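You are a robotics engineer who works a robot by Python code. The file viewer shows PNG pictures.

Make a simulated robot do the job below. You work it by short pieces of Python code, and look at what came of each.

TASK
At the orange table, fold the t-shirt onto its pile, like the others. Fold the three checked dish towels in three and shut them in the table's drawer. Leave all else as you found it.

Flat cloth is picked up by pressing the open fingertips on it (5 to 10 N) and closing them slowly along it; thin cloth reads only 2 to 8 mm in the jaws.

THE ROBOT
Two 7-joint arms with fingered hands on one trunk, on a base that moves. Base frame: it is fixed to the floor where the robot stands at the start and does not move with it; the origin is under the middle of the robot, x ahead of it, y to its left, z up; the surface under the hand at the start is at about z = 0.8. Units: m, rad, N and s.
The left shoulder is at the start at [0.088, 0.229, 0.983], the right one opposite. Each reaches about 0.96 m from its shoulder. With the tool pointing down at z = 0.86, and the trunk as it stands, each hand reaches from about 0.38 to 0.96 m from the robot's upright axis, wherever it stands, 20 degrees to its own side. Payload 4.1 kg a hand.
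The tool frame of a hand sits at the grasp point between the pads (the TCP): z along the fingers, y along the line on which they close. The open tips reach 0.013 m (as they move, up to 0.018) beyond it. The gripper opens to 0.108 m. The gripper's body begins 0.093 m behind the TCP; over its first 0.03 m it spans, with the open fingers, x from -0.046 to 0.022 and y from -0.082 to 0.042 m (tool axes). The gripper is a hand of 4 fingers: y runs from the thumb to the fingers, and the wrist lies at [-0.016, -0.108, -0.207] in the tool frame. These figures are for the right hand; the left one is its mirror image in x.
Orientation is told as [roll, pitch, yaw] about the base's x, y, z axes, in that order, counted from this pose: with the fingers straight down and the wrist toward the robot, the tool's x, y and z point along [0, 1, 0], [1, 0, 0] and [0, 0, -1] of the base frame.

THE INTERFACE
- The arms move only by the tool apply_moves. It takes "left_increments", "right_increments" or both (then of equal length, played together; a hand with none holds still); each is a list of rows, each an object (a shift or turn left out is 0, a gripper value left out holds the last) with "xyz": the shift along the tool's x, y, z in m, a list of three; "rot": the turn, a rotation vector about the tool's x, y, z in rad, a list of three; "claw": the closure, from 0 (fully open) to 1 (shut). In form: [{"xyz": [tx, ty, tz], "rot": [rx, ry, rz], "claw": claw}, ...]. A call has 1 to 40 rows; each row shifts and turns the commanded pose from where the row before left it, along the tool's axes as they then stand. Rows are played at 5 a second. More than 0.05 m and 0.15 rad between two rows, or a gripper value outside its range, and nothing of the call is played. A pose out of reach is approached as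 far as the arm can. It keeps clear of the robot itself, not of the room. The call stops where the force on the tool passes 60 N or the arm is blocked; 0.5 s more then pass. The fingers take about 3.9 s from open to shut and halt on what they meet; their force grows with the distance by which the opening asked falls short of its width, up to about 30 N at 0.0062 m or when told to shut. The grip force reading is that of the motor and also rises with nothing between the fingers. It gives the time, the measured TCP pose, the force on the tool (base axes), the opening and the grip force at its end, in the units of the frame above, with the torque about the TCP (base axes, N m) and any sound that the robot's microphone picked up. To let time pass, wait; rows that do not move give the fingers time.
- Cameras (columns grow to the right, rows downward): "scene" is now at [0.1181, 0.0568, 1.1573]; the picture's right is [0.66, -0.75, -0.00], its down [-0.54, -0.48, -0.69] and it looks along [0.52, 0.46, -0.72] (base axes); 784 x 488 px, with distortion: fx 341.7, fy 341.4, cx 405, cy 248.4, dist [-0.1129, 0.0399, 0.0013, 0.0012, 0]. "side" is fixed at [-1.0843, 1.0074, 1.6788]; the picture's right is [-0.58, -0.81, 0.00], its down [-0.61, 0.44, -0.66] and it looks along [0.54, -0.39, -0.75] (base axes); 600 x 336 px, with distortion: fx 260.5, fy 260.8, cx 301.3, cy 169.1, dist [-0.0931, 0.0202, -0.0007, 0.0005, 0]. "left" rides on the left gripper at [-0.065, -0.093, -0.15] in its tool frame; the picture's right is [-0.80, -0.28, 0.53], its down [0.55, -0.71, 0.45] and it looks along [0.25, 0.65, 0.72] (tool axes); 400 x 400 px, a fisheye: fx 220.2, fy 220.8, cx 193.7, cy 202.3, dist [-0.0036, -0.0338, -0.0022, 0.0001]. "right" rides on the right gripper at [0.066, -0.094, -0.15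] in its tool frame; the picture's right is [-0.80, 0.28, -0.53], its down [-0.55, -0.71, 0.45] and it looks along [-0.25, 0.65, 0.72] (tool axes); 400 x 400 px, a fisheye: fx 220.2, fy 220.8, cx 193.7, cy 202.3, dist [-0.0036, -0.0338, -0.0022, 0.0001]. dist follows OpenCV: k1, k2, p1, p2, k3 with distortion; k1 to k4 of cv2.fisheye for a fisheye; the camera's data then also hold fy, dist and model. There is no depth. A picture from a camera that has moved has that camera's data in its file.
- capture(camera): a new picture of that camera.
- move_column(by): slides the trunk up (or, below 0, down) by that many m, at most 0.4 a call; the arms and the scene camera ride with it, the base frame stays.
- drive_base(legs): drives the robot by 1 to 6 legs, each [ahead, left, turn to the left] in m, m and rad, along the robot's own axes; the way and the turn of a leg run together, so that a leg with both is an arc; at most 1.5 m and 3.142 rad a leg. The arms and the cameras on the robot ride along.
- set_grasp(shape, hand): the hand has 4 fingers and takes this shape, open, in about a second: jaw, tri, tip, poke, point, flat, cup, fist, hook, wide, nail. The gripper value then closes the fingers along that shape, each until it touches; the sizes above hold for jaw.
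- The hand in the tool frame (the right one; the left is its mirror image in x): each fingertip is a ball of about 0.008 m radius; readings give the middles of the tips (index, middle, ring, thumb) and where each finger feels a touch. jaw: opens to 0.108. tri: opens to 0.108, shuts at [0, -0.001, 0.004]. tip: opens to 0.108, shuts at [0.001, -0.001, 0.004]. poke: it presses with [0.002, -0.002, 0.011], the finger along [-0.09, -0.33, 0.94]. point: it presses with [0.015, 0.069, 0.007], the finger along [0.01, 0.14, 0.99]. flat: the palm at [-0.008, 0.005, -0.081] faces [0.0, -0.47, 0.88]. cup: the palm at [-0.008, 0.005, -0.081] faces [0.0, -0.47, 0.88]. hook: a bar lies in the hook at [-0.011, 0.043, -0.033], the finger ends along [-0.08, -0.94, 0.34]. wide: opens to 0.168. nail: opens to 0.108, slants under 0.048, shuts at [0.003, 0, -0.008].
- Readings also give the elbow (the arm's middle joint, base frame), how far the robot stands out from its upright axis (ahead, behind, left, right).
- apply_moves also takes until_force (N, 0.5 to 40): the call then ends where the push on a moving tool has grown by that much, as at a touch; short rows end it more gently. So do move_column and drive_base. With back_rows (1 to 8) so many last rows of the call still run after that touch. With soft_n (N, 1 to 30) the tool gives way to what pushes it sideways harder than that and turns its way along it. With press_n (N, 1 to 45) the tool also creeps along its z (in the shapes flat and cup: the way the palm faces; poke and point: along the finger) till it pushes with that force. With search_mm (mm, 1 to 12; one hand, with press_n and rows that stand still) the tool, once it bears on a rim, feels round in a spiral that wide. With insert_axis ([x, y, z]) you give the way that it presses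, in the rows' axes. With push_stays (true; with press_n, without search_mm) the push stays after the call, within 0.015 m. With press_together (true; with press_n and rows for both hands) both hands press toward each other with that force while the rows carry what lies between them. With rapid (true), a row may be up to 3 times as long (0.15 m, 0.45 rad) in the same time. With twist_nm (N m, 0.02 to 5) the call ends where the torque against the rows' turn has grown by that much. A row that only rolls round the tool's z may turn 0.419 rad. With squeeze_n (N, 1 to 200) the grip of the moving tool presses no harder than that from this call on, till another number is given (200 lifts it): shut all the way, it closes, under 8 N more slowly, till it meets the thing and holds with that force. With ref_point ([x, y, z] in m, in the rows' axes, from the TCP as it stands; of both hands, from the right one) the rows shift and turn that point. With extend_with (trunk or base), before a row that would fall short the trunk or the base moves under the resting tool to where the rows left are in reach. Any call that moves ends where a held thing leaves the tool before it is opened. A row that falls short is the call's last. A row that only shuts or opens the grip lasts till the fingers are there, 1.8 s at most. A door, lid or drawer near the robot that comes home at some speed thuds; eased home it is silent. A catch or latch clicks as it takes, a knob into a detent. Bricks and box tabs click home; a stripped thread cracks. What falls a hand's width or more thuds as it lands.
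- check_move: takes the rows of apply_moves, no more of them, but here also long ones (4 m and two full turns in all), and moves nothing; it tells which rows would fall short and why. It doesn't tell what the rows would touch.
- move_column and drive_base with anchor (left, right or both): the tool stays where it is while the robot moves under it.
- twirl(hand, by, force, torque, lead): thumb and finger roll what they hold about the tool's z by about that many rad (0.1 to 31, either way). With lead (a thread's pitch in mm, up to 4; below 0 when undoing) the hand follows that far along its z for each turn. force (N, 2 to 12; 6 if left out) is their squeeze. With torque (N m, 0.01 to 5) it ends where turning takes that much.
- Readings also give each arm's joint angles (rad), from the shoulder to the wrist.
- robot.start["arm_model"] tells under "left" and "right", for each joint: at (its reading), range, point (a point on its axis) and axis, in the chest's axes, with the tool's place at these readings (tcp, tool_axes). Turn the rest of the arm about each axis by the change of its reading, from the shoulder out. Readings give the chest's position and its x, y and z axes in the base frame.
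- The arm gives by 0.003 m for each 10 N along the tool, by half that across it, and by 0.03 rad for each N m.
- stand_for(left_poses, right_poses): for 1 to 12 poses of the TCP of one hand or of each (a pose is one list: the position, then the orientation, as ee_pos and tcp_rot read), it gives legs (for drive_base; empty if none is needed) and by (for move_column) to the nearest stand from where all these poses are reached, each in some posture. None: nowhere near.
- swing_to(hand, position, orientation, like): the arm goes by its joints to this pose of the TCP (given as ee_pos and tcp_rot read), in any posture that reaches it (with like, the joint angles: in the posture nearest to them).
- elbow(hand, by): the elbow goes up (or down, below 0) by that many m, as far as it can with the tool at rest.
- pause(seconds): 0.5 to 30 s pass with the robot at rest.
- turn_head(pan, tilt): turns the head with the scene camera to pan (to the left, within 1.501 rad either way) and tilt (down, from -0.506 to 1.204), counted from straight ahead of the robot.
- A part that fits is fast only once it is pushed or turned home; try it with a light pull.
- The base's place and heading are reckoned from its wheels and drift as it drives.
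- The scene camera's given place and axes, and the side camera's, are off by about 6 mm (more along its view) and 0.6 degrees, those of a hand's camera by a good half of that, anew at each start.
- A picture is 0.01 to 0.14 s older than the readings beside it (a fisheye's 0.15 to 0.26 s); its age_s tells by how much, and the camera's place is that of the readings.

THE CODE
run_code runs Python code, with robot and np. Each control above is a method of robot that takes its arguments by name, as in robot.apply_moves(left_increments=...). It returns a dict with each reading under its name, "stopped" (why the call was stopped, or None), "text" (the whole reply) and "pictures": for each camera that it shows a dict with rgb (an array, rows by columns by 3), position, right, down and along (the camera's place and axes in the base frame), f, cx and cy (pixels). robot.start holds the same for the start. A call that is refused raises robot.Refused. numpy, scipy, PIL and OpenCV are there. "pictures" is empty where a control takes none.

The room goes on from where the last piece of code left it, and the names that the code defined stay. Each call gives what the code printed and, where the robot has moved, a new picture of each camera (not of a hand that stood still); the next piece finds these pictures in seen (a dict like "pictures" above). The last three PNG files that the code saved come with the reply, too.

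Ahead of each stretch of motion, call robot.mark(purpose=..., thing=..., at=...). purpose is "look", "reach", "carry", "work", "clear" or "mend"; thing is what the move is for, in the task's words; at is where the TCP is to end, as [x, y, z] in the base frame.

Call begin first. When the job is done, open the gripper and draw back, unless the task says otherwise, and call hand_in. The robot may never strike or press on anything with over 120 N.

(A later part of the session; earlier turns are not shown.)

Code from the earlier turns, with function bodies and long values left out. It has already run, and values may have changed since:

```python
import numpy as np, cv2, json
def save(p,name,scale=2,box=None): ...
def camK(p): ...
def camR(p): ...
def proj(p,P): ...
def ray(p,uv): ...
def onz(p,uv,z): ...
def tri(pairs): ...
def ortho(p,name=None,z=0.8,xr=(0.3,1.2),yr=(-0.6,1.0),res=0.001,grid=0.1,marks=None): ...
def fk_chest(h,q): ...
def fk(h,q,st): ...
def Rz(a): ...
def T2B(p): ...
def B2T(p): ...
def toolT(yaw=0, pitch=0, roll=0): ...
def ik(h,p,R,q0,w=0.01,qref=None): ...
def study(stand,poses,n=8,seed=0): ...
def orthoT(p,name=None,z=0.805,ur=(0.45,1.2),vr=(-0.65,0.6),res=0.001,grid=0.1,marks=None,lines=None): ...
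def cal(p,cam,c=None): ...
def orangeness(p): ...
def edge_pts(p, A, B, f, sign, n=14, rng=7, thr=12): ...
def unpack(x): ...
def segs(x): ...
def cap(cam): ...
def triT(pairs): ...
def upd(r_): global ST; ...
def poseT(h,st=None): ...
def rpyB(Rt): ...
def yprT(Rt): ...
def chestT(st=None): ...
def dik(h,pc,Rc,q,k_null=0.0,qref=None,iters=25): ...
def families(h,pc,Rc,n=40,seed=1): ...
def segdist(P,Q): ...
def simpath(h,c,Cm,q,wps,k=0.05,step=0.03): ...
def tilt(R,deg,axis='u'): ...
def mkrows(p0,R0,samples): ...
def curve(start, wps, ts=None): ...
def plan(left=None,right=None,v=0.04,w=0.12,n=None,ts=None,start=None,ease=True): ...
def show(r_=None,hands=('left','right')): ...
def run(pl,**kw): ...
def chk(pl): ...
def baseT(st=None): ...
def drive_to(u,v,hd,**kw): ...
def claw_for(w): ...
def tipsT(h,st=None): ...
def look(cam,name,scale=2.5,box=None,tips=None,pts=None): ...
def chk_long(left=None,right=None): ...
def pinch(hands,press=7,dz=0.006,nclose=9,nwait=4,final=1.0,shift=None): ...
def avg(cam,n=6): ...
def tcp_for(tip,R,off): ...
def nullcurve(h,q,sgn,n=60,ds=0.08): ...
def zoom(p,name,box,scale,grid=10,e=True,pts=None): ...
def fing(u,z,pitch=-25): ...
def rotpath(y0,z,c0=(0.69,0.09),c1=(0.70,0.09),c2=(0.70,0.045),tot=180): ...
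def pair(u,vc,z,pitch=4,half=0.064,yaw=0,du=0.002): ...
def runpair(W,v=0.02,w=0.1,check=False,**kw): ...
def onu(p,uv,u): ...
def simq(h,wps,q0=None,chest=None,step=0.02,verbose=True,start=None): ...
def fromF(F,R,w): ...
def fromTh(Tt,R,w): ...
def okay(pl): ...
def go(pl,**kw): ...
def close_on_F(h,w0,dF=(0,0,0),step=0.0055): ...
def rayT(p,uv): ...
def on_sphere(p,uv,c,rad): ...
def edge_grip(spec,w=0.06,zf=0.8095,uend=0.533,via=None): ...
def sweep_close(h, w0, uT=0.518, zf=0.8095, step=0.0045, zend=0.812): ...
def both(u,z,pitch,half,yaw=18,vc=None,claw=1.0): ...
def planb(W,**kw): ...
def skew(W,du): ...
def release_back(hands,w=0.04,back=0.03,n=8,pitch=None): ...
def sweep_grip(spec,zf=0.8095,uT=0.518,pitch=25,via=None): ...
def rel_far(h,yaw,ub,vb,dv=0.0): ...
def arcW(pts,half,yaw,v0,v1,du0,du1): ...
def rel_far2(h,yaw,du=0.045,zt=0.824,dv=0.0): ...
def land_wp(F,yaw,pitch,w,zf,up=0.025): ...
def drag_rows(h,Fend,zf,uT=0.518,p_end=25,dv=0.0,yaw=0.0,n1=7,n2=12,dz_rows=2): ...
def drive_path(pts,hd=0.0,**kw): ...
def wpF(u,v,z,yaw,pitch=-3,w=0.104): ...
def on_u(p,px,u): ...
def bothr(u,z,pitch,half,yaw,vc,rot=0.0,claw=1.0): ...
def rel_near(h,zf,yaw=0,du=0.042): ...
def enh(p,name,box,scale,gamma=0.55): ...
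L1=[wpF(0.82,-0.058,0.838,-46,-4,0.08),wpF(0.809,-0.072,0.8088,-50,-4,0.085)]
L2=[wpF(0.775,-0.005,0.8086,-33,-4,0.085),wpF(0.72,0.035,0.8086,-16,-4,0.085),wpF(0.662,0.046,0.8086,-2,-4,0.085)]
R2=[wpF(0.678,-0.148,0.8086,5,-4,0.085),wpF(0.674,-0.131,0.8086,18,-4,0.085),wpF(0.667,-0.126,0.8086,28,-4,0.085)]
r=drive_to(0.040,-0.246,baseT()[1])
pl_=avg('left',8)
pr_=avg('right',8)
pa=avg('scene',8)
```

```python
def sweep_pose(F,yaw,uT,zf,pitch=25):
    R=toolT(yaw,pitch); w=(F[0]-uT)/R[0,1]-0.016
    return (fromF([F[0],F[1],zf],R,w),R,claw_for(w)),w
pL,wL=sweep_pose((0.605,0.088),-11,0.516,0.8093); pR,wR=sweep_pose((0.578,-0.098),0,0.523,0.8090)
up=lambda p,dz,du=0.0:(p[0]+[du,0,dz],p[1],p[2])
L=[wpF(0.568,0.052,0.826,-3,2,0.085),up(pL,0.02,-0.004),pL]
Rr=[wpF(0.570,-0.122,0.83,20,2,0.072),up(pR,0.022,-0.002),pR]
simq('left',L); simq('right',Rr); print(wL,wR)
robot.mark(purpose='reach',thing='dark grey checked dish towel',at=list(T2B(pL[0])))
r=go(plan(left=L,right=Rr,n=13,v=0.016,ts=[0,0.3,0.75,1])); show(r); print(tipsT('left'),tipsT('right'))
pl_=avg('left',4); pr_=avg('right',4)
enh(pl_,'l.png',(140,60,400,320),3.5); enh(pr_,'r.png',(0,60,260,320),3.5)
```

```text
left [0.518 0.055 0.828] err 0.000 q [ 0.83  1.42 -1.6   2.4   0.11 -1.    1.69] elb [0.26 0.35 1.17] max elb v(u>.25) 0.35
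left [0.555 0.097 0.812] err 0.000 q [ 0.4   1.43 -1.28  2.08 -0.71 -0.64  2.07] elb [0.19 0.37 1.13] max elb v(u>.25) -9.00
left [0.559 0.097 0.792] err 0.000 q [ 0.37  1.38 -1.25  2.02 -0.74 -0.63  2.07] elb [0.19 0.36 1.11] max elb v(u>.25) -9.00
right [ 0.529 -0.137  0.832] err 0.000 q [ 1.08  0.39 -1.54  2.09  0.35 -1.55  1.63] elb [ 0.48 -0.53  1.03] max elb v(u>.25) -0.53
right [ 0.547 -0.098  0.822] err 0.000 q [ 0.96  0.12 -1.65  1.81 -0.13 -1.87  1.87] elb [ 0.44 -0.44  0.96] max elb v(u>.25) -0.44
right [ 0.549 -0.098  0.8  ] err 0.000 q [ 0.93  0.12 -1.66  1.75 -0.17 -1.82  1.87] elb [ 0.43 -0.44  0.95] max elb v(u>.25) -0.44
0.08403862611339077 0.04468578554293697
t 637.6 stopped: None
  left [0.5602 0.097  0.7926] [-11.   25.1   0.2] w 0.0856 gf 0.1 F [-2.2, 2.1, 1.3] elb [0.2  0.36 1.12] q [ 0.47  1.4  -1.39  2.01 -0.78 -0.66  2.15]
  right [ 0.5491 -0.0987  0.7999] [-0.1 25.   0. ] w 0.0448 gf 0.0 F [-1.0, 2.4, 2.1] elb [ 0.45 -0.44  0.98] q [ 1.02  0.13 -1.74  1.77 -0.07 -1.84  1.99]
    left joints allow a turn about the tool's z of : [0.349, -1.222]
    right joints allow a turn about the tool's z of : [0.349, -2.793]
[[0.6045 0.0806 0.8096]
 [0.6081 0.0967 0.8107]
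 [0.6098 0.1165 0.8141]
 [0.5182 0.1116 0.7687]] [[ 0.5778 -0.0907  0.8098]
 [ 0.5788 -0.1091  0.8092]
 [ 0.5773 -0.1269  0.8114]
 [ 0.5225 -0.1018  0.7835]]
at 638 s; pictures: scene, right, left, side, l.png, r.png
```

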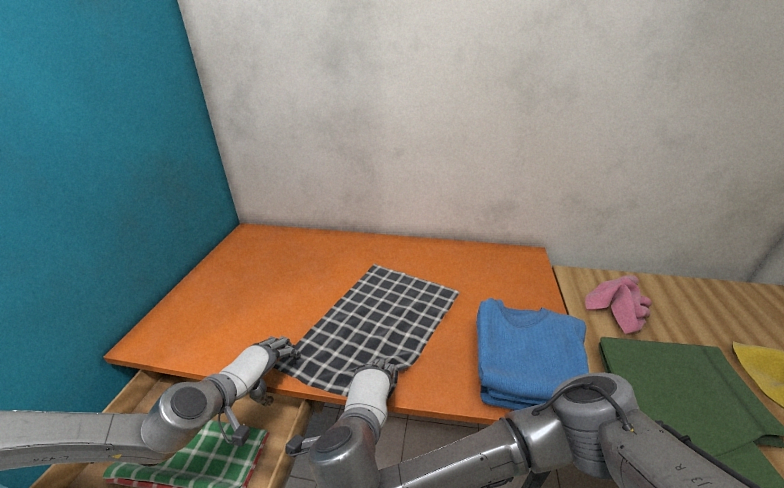

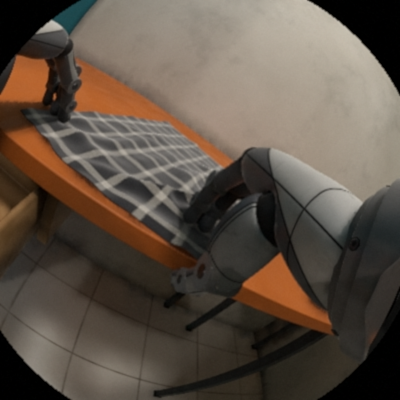

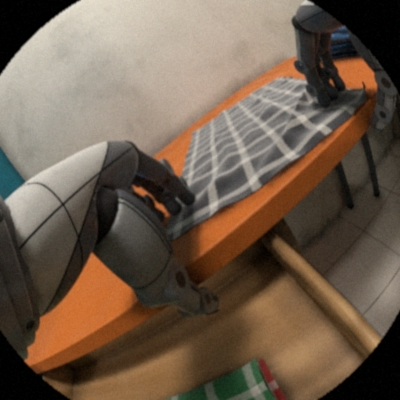

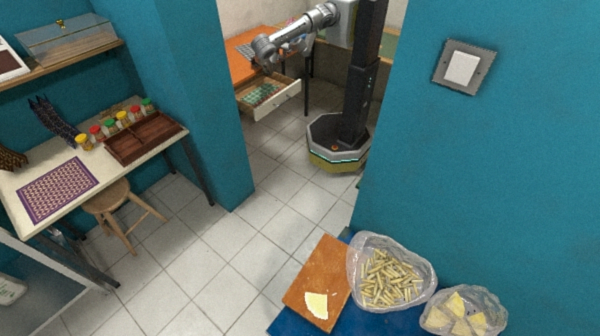

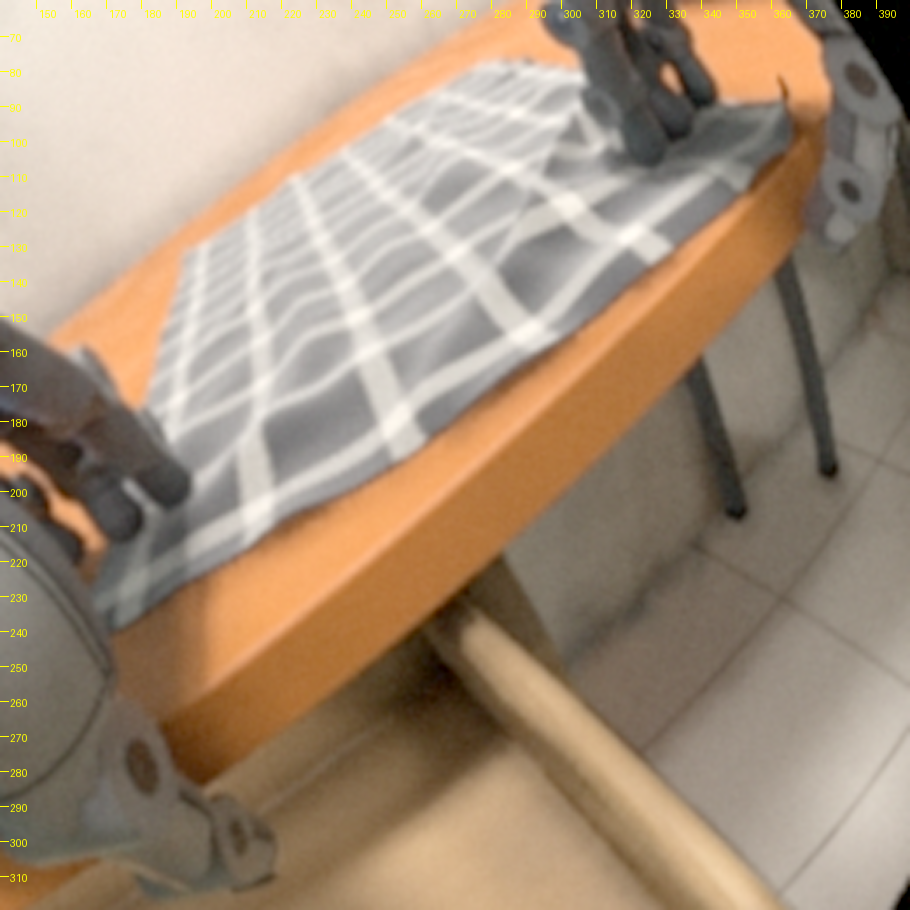

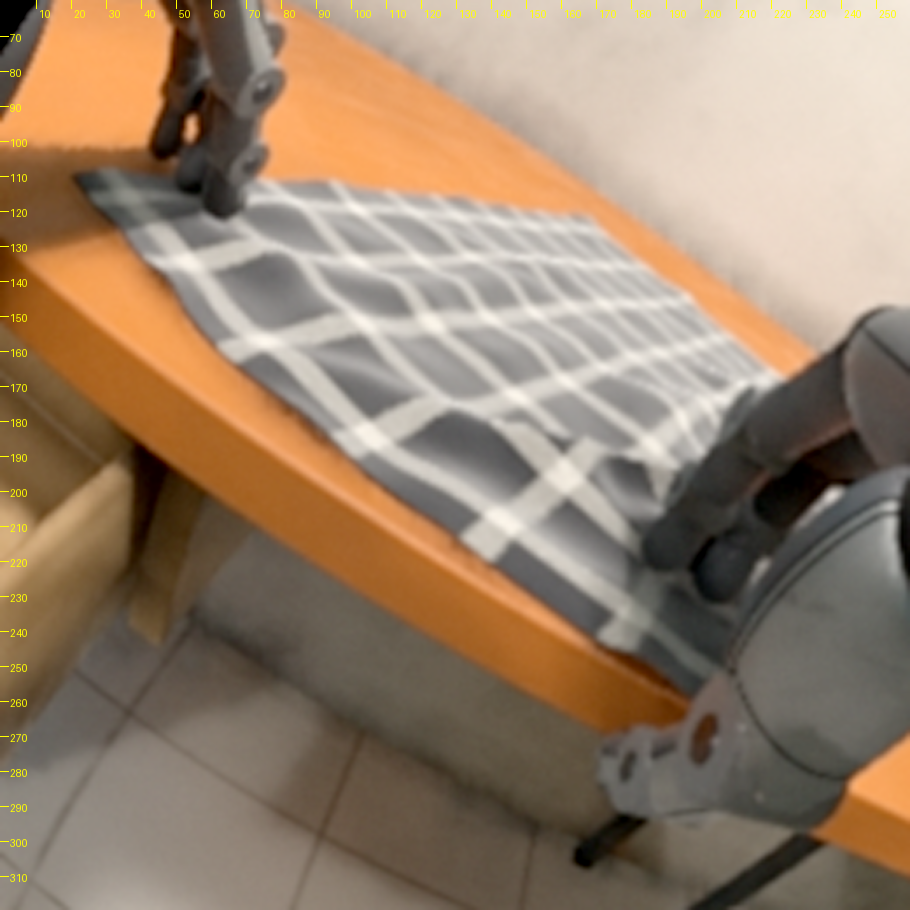

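```python
pL,wL=sweep_pose((0.602,0.072),-11,0.516,0.8091)
p0,R0=poseT('left')
robot.mark(purpose='reach',thing='dark grey checked dish towel',at=list(T2B([0.523,0.08,0.812])))
r=go(plan(left=[(p0+[0,-0.003,0.009],R0,claw_for(0.084)),up(pL,0.008),pL],n=4,v=0.012,ts=[0,0.35,0.7,1]))
def sweep_close2(h,w0,n,yaw0,yaw1,dv=0.0,zf=0.8093,zend=0.812,pitch=25,ay=0.5,wait=0):
    p0,R0=poseT(h); F0=p0+R0@np.array([0,w0/2+0.0075,0.004]); T0u=F0[0]-(w0+0.016)*R0[0,1]; poses=[]
    for i in range(1,n+1):
        a=i/n; w=w0*(1-a); b=min(1,a/ay); R=toolT(yaw0+(yaw1-yaw0)*b,pitch)
        F=np.array([T0u+(w+0.016)*R[0,1],F0[1]+dv*b,zf+(zend-zf)*a**4])
        poses.append((fromF(F,R,w),R,float(claw_for(w)) if i<n else 1.0))
    return [{'xyz':[0,0,0]}]*wait+mkrows(p0,R0,poses)+[{'xyz':[0,0,0]}]*2
rl=sweep_close2('left',wL,17,-11,0,dv=0.008); rr=sweep_close2('right',wR,10,0,0,wait=7)
r=go({'left_increments':rl,'right_increments':rr}); show(r)
VC=-0.009
robot.mark(purpose='work',thing='dark grey checked dish towel',at=list(T2B([0.54,0.08,0.86])))
r=go(planb([bothr(0.528,0.825,24,0.089,0,VC,2),bothr(0.54,0.86,22,0.091,0,VC,1)],v=0.017)); show(r)
pl_=avg('left',4); pr_=avg('right',4)
enh(pl_,'l.png',(140,60,400,320),3.5); enh(pr_,'r.png',(0,60,260,320),3.5)
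```

```text
t 643.3 stopped: None
  left [0.5211 0.0804 0.8115] [-0.1 25.1 -0. ] w 0.034 gf 0.0 F [-2.6, -0.6, 2.3] elb [0.2  0.36 1.11] q [ 0.44  1.38 -1.44  2.24 -0.63 -1.03  2.02]
  right [ 0.5293 -0.0981  0.8125] [-0.1 24.9  0. ] w 0.0 gf 4.8 F [-0.8, 1.6, 2.3] elb [ 0.44 -0.44  0.98] q [ 1.01  0.11 -1.73  1.83 -0.08 -1.91  1.97]
    left_mean force : [-0.89, -0.05, 4.23]
    right_mean force : [-1.23, 1.58, 0.3]
    left joints allow a turn about the tool's z of : [5.061, -0.698]
    right joints allow a turn about the tool's z of : [0.175, -2.793]
t 644.6 stopped: None
  left [0.5391 0.0819 0.86  ] [ 1.1 21.9 -0.3] w 0.0054 gf 0.0 F [-4.1, 0.0, -0.7] elb [0.21 0.36 1.15] q [ 0.55  1.45 -1.41  2.35 -0.4  -1.04  1.91]
  right [ 0.5416 -0.1005  0.8594] [ 1.4 22.  -0.1] w 0.0 gf 29.8 F [-0.1, 0.7, -1.0] elb [ 0.46 -0.45  1.  ] q [ 1.07  0.16 -1.63  1.93  0.01 -1.92  1.89]
    left joints allow a turn about the tool's z of : [5.76, -0.698]
    right joints allow a turn about the tool's z of : [0.175, -2.443]
at 645 s; pictures: scene, right, left, side, l.png, r.png
```

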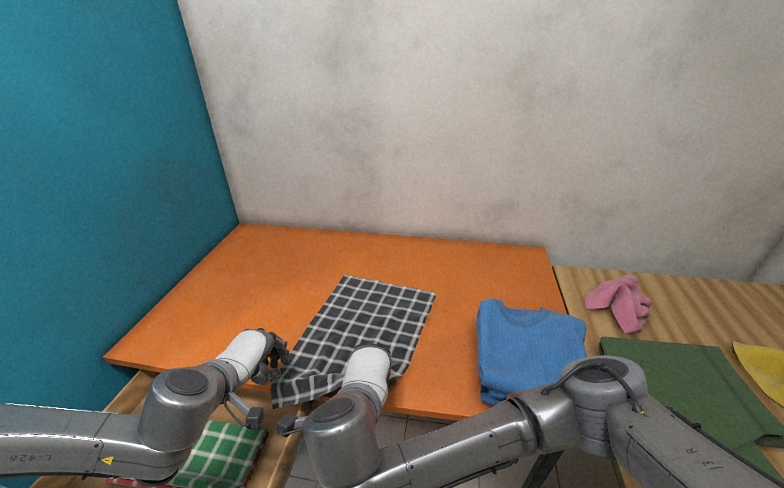

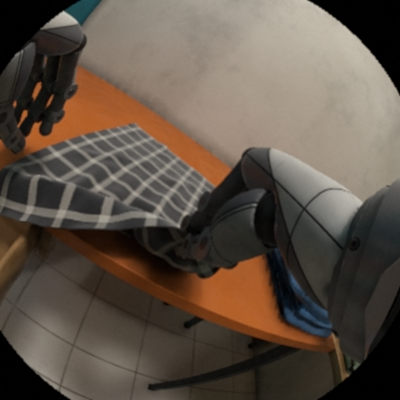

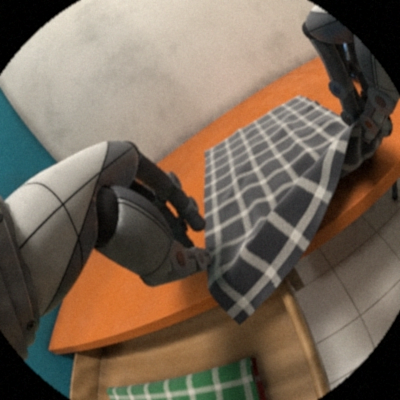

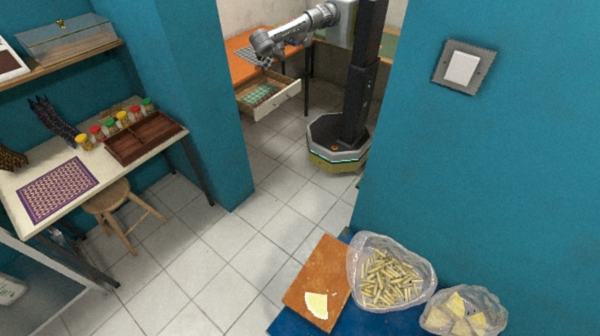

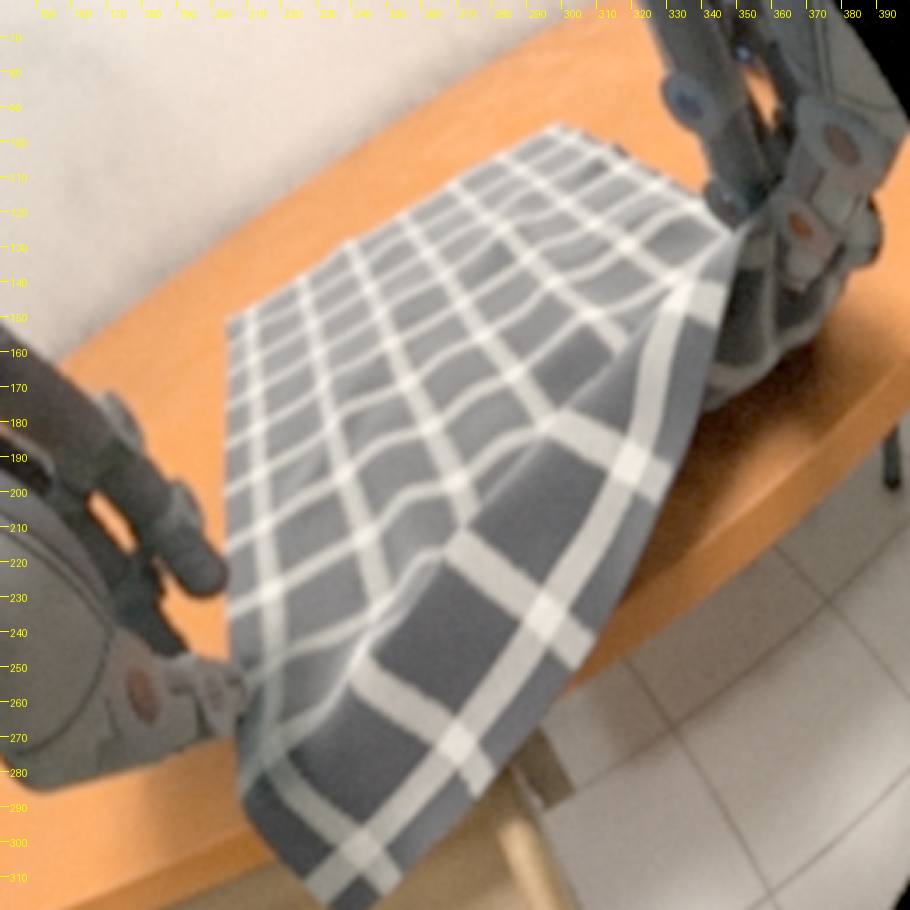

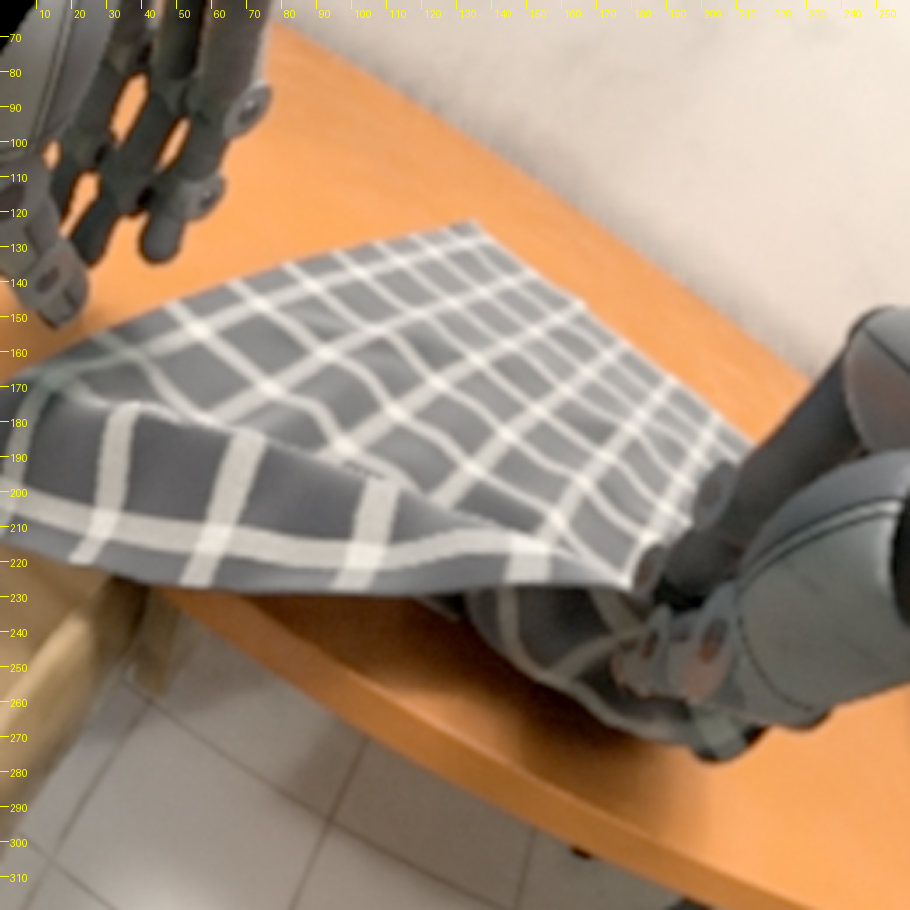

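```python
pa=avg('scene',6); enh(pa,'s.png',(255,335,375,425),8)
orthoT(pa,'o.png',z=0.803,ur=(0.44,0.95),vr=(-0.25,0.2),res=0.0005,grid=0.05)
for nm,l,rr,s_ in [('x00',(243,303),None,(280,402)),('x01',(270,272),(31,209),(298,400)),('x02',(296,234),(64,215),(314,394)),('x10',(218,277),(11,172),(281,382)),('x20',(217,228),(56,153),(294,361))]:
    pairs=[(pl_,l)]+([(pr_,rr)] if rr else [(pa,s_)])
    X,e=triT(pairs); print(nm,np.round(X,3),e,np.round(proj(pa,T2B(X))[0]))
print(tipsT('left'))
```

```text
x00 [0.5   0.073 0.805] [0.0013 0.0013] [280. 401.]
x01 [0.517 0.042 0.807] [0.0004 0.0004] [298. 396.]
x02 [0.519 0.007 0.828] [0.0004 0.0004] [313. 392.]
x10 [0.53  0.087 0.817] [0.002 0.002] [279. 383.]
x20 [0.603 0.078 0.815] [0.0003 0.0003] [298. 355.]
[[0.5558 0.0745 0.8624]
 [0.5435 0.0905 0.8577]
 [0.5421 0.1096 0.8617]
 [0.53   0.0809 0.853 ]]
at 645 s; pictures: s.png, o.png
```

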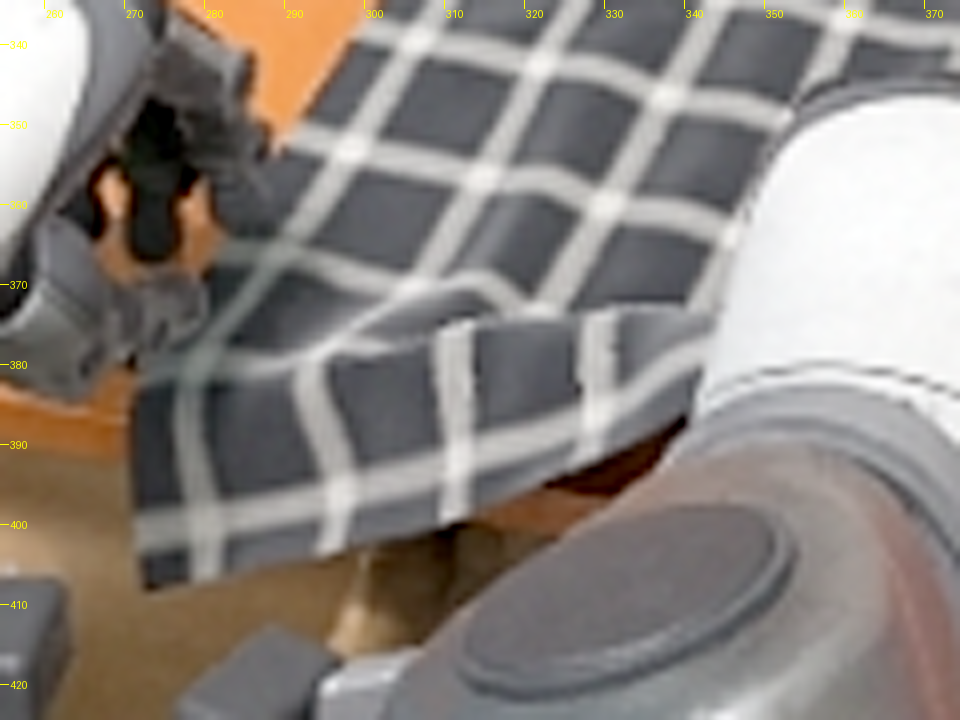

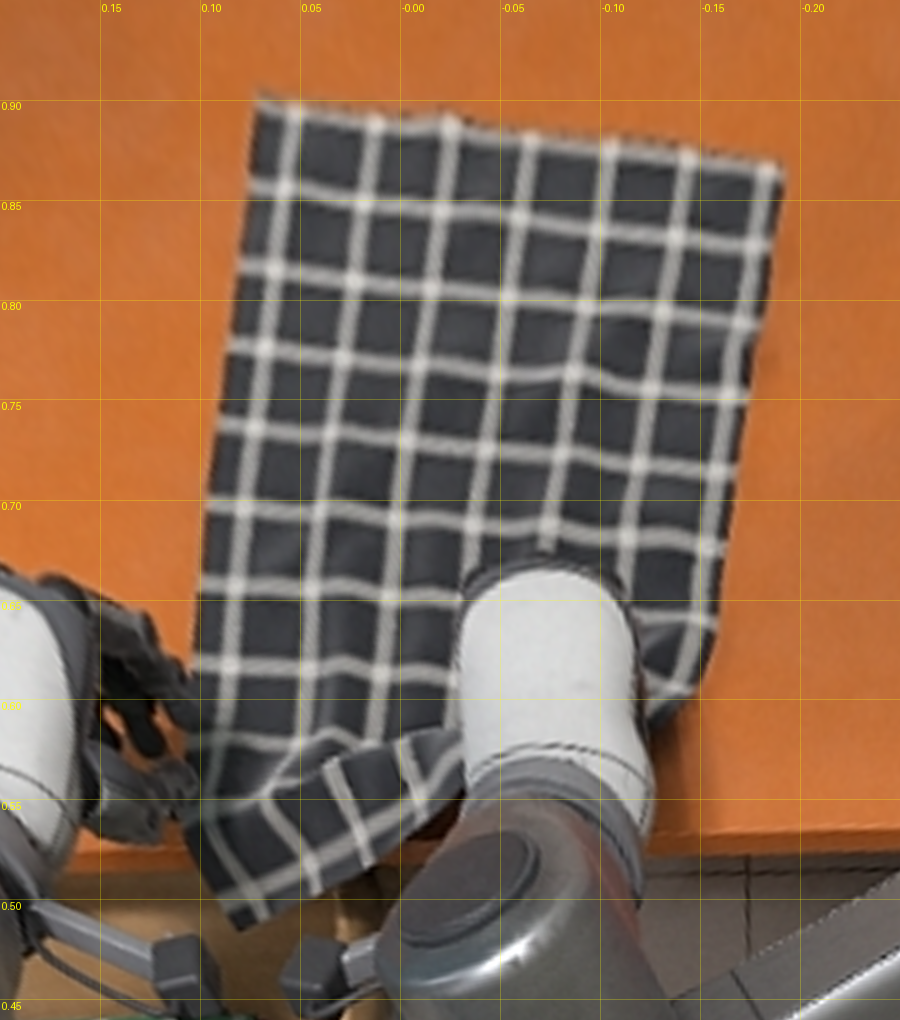

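```python
def wpT(u,v,z,yaw,pitch,w):
    R=toolT(yaw,pitch); return (fromTh([u,v,z],R,w),R,claw_for(w))
L=[wpT(0.49,0.075,0.845,0,25,0.035),wpT(0.463,0.068,0.812,0,30,0.06),wpT(0.468,0.063,0.783,0,32,0.07),wpT(0.506,0.063,0.783,0,32,0.068)]
simq('left',L)
pl=plan(left=L,n=18,v=0.02,ts=[0,0.33,0.58,0.76,1],ease=False); print(okay(pl))
robot.mark(purpose='mend',thing='dark grey checked dish towel',at=list(T2B(L[-1][0])))
r=go(pl); show(r); print(tipsT('left'))
pl_=avg('left',4); pr_=avg('right',4)
enh(pl_,'l.png',(140,100,380,340),4); enh(pr_,'r.png',(0,60,260,320),3.5)
```

```text
left [0.512 0.075 0.858] err 0.000 q [ 0.45  1.45 -1.4   2.38 -0.55 -1.08  1.95] elb [0.2  0.37 1.13] max elb v(u>.25) -9.00
left [0.495 0.068 0.834] err 0.000 q [ 0.33  1.38 -1.39  2.32 -0.76 -1.13  2.01] elb [0.18 0.36 1.1 ] max elb v(u>.25) -9.00
left [0.503 0.063 0.808] err 0.000 q [ 0.3   1.3  -1.37  2.22 -0.83 -1.12  2.03] elb [0.18 0.36 1.07] max elb v(u>.25) -9.00
left [0.541 0.063 0.808] err 0.000 q [ 0.35  1.27 -1.33  2.16 -0.75 -1.07  2.01] elb [0.2  0.35 1.06] max elb v(u>.25) -9.00
True
t 648.7 stopped: None
  left [0.541  0.0629 0.8074] [-0.1 31.6  0. ] w 0.067 gf 0.0 F [-3.5, 1.1, -0.4] elb [0.21 0.35 1.08] q [ 0.43  1.29 -1.42  2.16 -0.75 -1.09  2.05]
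  right [ 0.5419 -0.1005  0.8592] [ 1.4 22.1 -0.1] w 0.0 gf 30.0 F [-0.2, 1.2, -0.4] elb [ 0.46 -0.45  1.  ] q [ 1.07  0.16 -1.63  1.93  0.01 -1.92  1.89]
    left joints allow a turn about the tool's z of : [1.047, -0.698]
[[0.5771 0.054  0.8254]
 [0.5791 0.0725 0.8263]
 [0.5771 0.0901 0.8287]
 [0.5065 0.067  0.7824]]
at 649 s; pictures: scene, left, side, l.png, r.png
```

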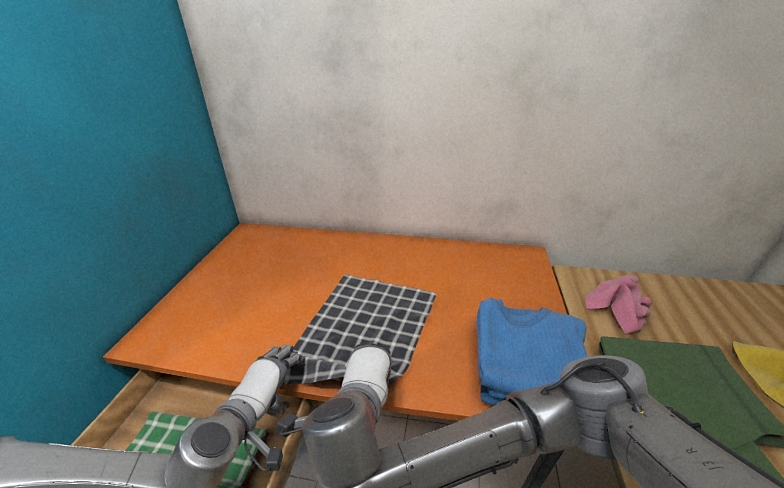

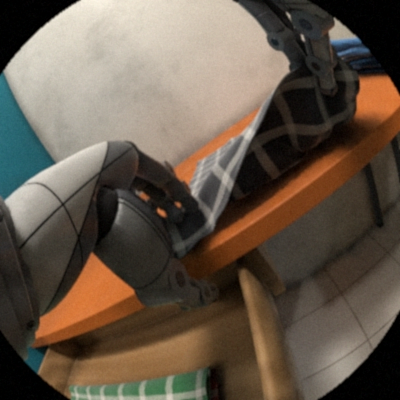

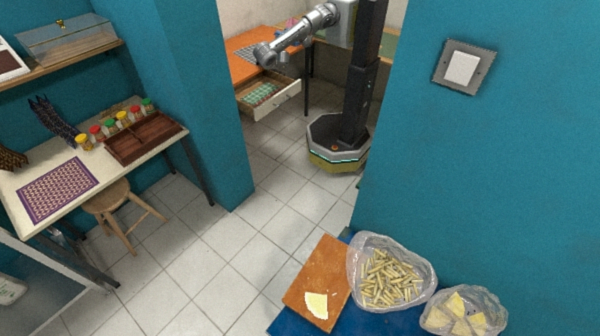

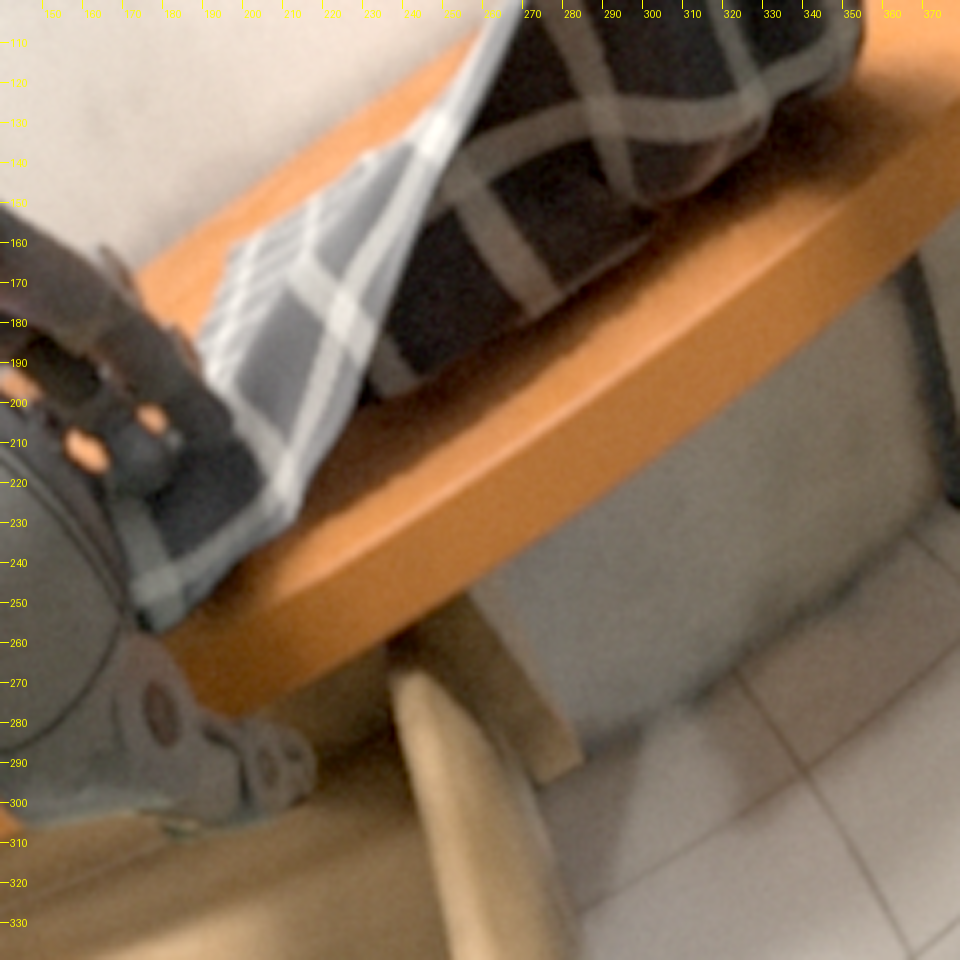

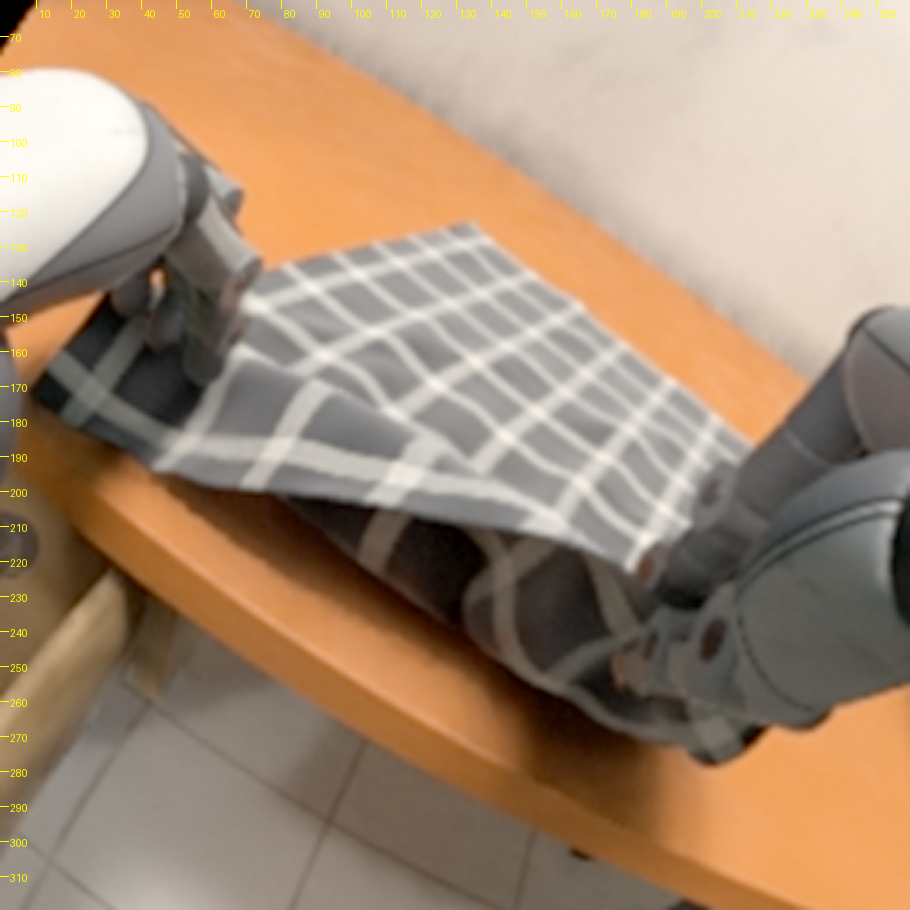

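```python
for nm,l,rr in [('x00',(178,245),(24,171)),('x01',(210,219),(49,188)),('x02',(225,177),(75,189)),('hem1',(212,229),(44,194)),('ridge1',(194,197),(67,160)),('ridge2',(215,165),(90,170)),('under',(274,177),(106,221))]:
    X,e=triT([(pl_,l),(pr_,rr)]); print(nm,np.round(X,3),e)
```

```text
x00 [0.544 0.079 0.813] [0.0013 0.0013]
x01 [0.545 0.042 0.817] [0.0008 0.0008]
x02 [0.54  0.012 0.84 ] [0.0013 0.0013]
hem1 [0.541 0.044 0.81 ] [0.0002 0.0002]
ridge1 [0.585 0.051 0.828] [0.0009 0.0009]
ridge2 [0.57  0.015 0.846] [0.0014 0.0014]
under [ 0.568 -0.024  0.806] [0.0002 0.0002]
at 649 s; pictures: none, as the robot has not moved
```

```python
p0,R0=poseT('left'); poses=[]; n=17
for i in range(1,n+1):
    a=i/n; Fu=0.578+(0.528-0.578)*a; Fz=0.8095+(0.826-0.8095)*max(0,1-a/0.35)**1.5+0.002*a**4
    b=min(1,a/0.45); R=toolT(0,32-7*b); Tu=0.5065+(0.5135-0.5065)*b; w=max(0,(Fu-Tu)/R[0,1]-0.016)
    poses.append((fromF([Fu,0.063,Fz],R,w),R,float(claw_for(w)) if i<n else 1.0))
rows=mkrows(p0,R0,poses)+[{'xyz':[0,0,0]}]*2
robot.mark(purpose='mend',thing='dark grey checked dish towel',at=list(T2B(poses[-1][0])))
r=go({'left_increments':rows}); show(r,['left'])
if r['left_grip_force']>25:
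    robot.mark(purpose='work',thing='dark grey checked dish towel',at=list(T2B([0.54,0.07,0.86])))
    r=go(plan(left=[([0.526,0.064,0.826],toolT(0,24),1.0),([0.54,0.072,0.86],toolT(0,22),1.0)],v=0.015)); show(r)
pl_=avg('left',4); pr_=avg('right',4)
enh(pl_,'l.png',(140,60,400,320),3.5); enh(pr_,'r.png',(0,60,260,320),3.5)
```

```text
t 653.1 stopped: None
  left [0.5192 0.0632 0.8121] [-0.3 25.2  0.3] w 0.004 gf 30.1 F [-2.0, 1.7, 1.2] elb [0.21 0.35 1.1 ] q [ 0.46  1.34 -1.46  2.26 -0.61 -1.1   1.97]
    left_mean force : [-1.75, 1.65, 0.5]
    right_mean force : [-0.51, 2.0, -0.03]
    left joints allow a turn about the tool's z of : [4.363, -0.524]
t 654.6 stopped: None
  left [0.5399 0.0719 0.8597] [ 0.3 22.  -0.3] w 0.0036 gf 29.9 F [-1.9, -0.2, -0.4] elb [0.21 0.36 1.14] q [ 0.55  1.43 -1.41  2.36 -0.39 -1.05  1.89]
  right [ 0.5417 -0.1004  0.8593] [ 1.4 22.1 -0.1] w 0.0 gf 29.4 F [-0.4, 2.1, -0.1] elb [ 0.46 -0.45  1.  ] q [ 1.07  0.16 -1.63  1.93  0.01 -1.92  1.89]
    left joints allow a turn about the tool's z of : [5.061, -0.698]
at 655 s; pictures: scene, left, side, l.png, r.png
```

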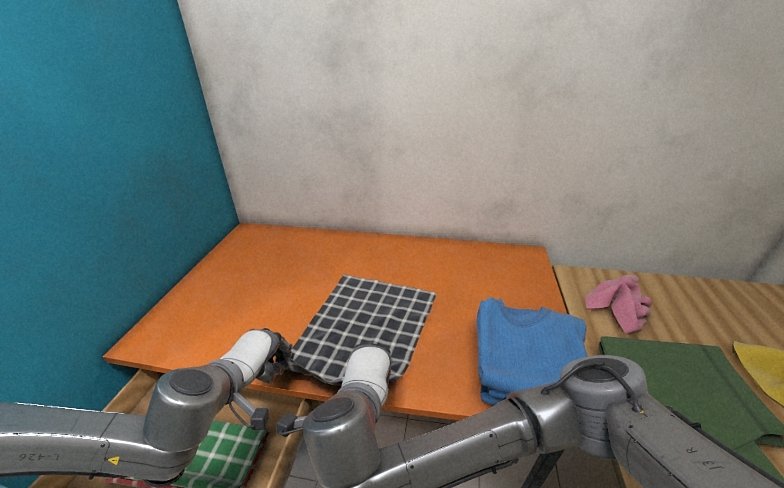

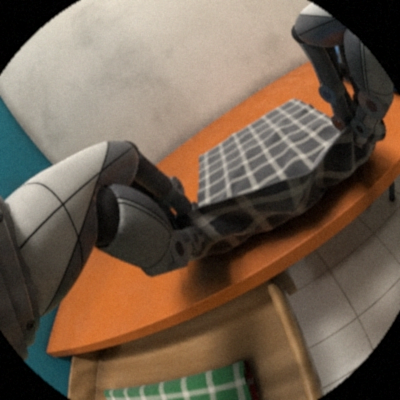

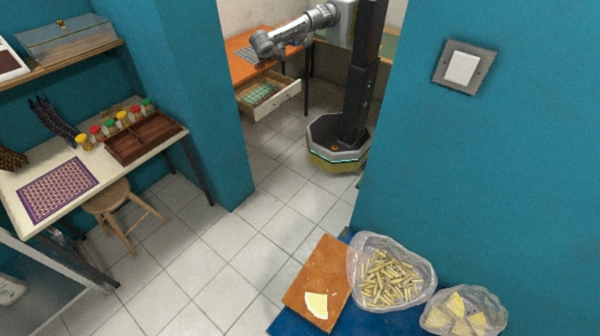

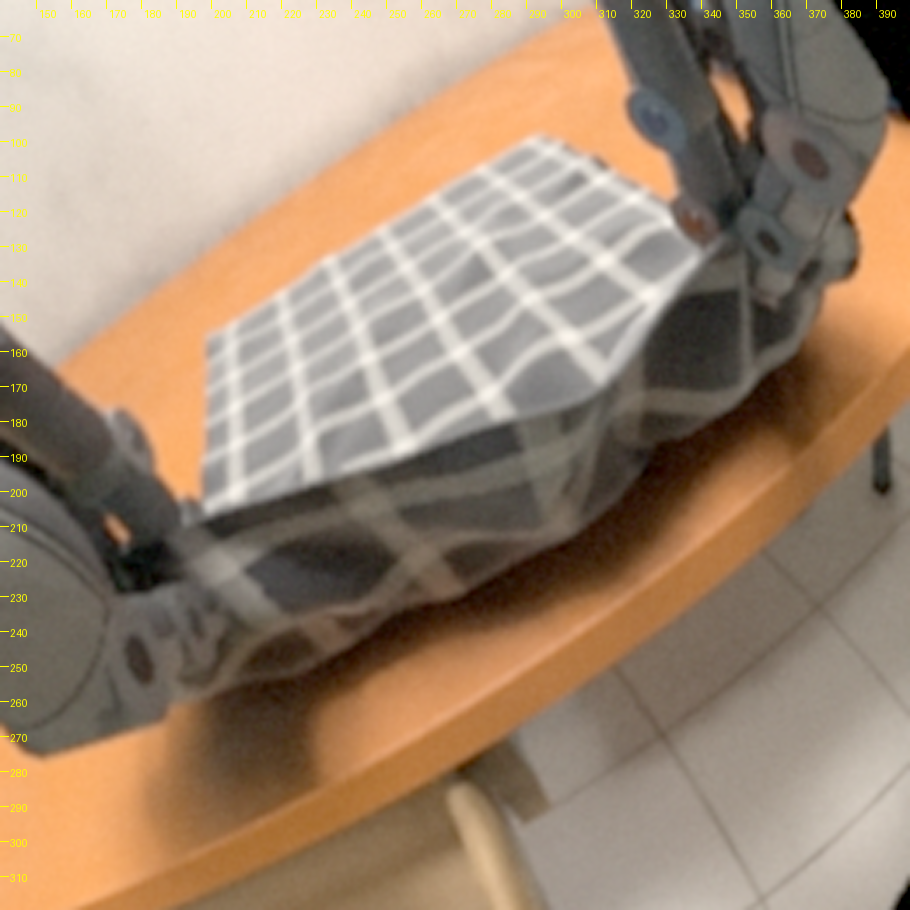

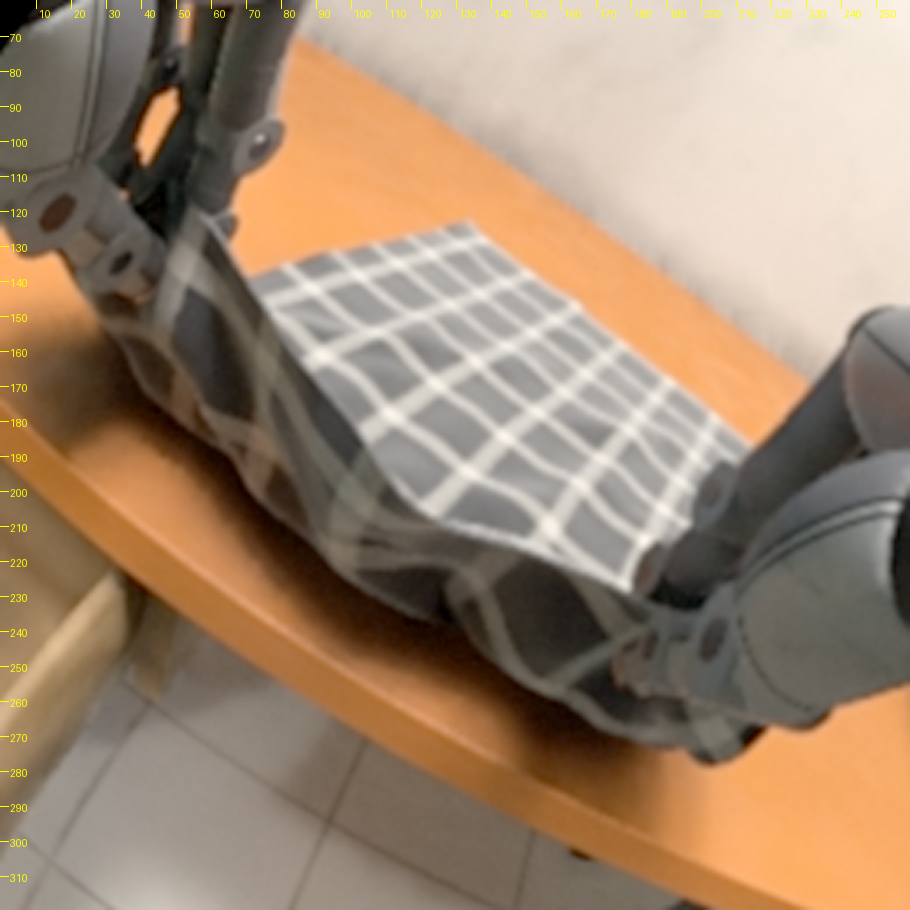

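```python
pa=avg('scene',6); orthoT(pa,'o.png',z=0.803,ur=(0.48,0.95),vr=(-0.25,0.2),res=0.0005,grid=0.05)
for nm,l,rr in [('hem s1',(196,211),(56,120)),('x01',(203,223),(55,135)),('hem s2',(237,197),(76,152)),('hem s3',(290,179),(100,190)),('hem s4',(321,160),(143,213))]:
    X,e=triT([(pl_,l),(pr_,rr)]); print(nm,np.round(X,3),e)
print(tipsT('left'),tipsT('right'))
```

```text
hem s1 [0.525 0.048 0.894] [0.0005 0.0005]
x01 [0.549 0.058 0.867] [0.0008 0.0008]
hem s2 [0.526 0.02  0.883] [0.0008 0.0008]
hem s3 [ 0.507 -0.015  0.883] [0.0017 0.0017]
hem s4 [ 0.531 -0.048  0.867] [0.001 0.001]
[[0.5524 0.0638 0.8597]
 [0.5465 0.0819 0.8614]
 [0.5445 0.0989 0.861 ]
 [0.5429 0.0682 0.8631]] [[ 0.5476 -0.0908  0.8568]
 [ 0.5448 -0.1103  0.8553]
 [ 0.5423 -0.1272  0.8603]
 [ 0.5395 -0.0992  0.8544]]
at 655 s; pictures: o.png
```

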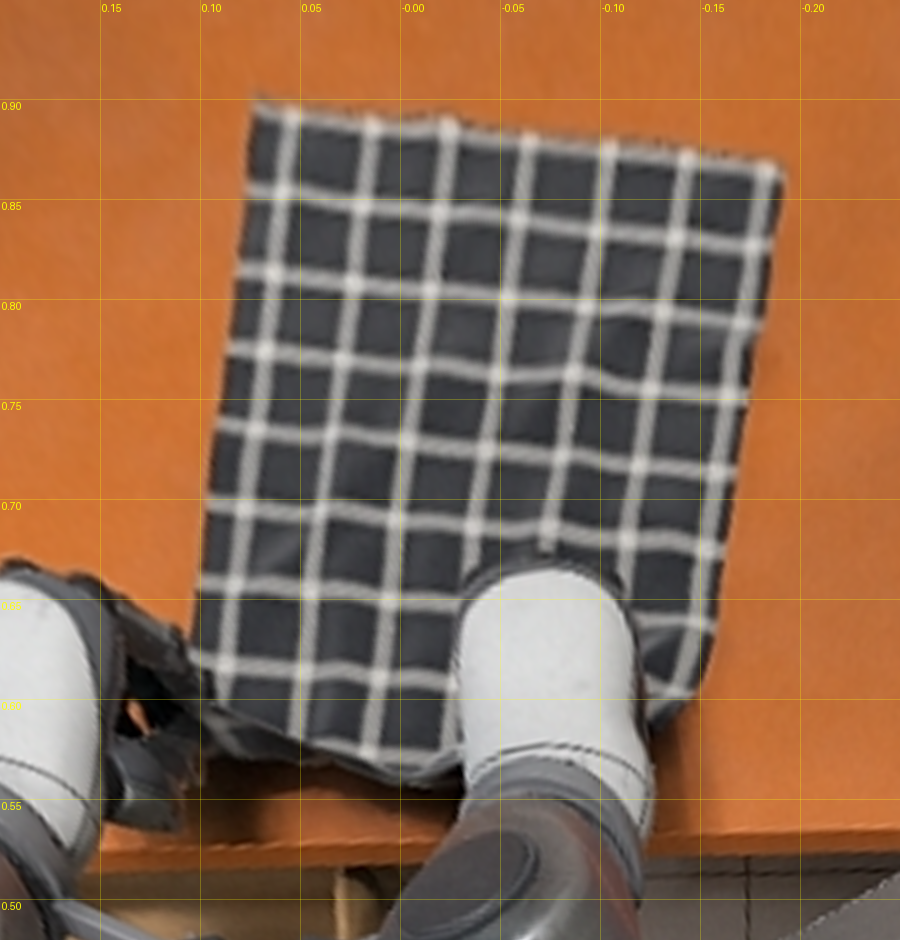

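```python
pts=[(0.56,0.89,10),(0.598,0.907,-5),(0.645,0.897,-20),(0.69,0.861,-29),(0.72,0.828,-32)]
W=[bothr(u,z,p,0.087+0.004*min(1,(i+1)/2),3*min(1,(i+1)/2),-0.014-0.025*(u-0.54)/0.18,-4.8*(u-0.54)/0.18) for i,(u,z,p) in enumerate(pts)]
simq('left',[w_[0] for w_ in W]); simq('right',[w_[1] for w_ in W])
pl=planb(W,v=0.018); print(len(pl['left_increments']))
robot.mark(purpose='work',thing='dark grey checked dish towel',at=list(T2B(W[-1][0][0])))
r=go(pl); show(r)
pa=avg('scene',4); orthoT(pa,'o.png',z=0.806,ur=(0.48,0.95),vr=(-0.25,0.2),res=0.0005,grid=0.05)
pl_=avg('left',4); pr_=avg('right',4)
im1=orthoT(pl_,'l.png',z=0.806,ur=(0.58,0.92),vr=(-0.24,0.14),res=0.0004,grid=0.02)
im1=orthoT(pr_,'r.png',z=0.806,ur=(0.58,0.92),vr=(-0.24,0.14),res=0.0004,grid=0.02)
```

```text
left [0.561 0.072 0.89 ] err 0.000 q [ 0.78  1.49 -1.4   2.41  0.13 -0.98  1.64] elb [0.24 0.36 1.18] max elb v(u>.25) -9.00
left [0.6   0.069 0.907] err 0.000 q [ 1.06  1.42 -1.4   2.28  0.77 -0.99  1.29] elb [0.29 0.34 1.21] max elb v(u>.25) 0.36
left [0.649 0.062 0.897] err 0.000 q [ 1.22  1.23 -1.4   1.97  1.24 -1.11  0.98] elb [0.36 0.3  1.21] max elb v(u>.25) 0.33
left [0.696 0.056 0.861] err 0.000 q [ 1.25  1.02 -1.42  1.62  1.42 -1.19  0.75] elb [0.42 0.24 1.18] max elb v(u>.25) 0.27
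left [0.728 0.052 0.828] err 0.000 q [ 1.24  0.87 -1.42  1.37  1.47 -1.21  0.61] elb [0.45 0.2  1.15] max elb v(u>.25) 0.23
right [ 0.559 -0.106  0.89 ] err 0.000 q [ 1.08  0.19 -1.4   1.97  0.26 -1.9   1.76] elb [ 0.47 -0.45  1.01] max elb v(u>.25) -0.45
right [ 0.596 -0.113  0.907] err 0.000 q [ 1.1   0.21 -1.17  1.86  0.56 -1.84  1.58] elb [ 0.48 -0.46  1.03] max elb v(u>.25) -0.46
right [ 0.641 -0.119  0.897] err 0.000 q [ 1.14  0.18 -1.02  1.58  0.81 -1.78  1.4 ] elb [ 0.49 -0.44  1.04] max elb v(u>.25) -0.44
right [ 0.684 -0.126  0.861] err 0.000 q [ 1.18  0.11 -0.98  1.23  0.92 -1.67  1.21] elb [ 0.49 -0.42  1.05] max elb v(u>.25) -0.42
right [ 0.712 -0.13   0.828] err 0.000 q [ 1.21  0.04 -0.98  0.95  0.96 -1.57  1.07] elb [ 0.48 -0.39  1.06] max elb v(u>.25) -0.39
20
t 659.9 stopped: None
  left [0.7277 0.0518 0.827 ] [ -7.7 -31.9   0. ] w 0.0034 gf 29.4 F [0.3, 0.8, 1.0] elb [0.45 0.2  1.17] q [ 1.29  0.88 -1.51  1.38  1.52 -1.14  0.62]
  right [ 0.7125 -0.13    0.8278] [ -2.2 -32.    0.1] w 0.0 gf 30.2 F [2.4, -0.5, 1.0] elb [ 0.49 -0.4   1.08] q [ 1.25  0.08 -1.09  0.99  1.05 -1.52  1.13]
    left joints allow a turn about the tool's z of : [1.047, -0.349]
    right joints allow a turn about the tool's z of : [0.349, -1.222]
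at 660 s; pictures: scene, right, left, side, o.png, l.png, r.png
```

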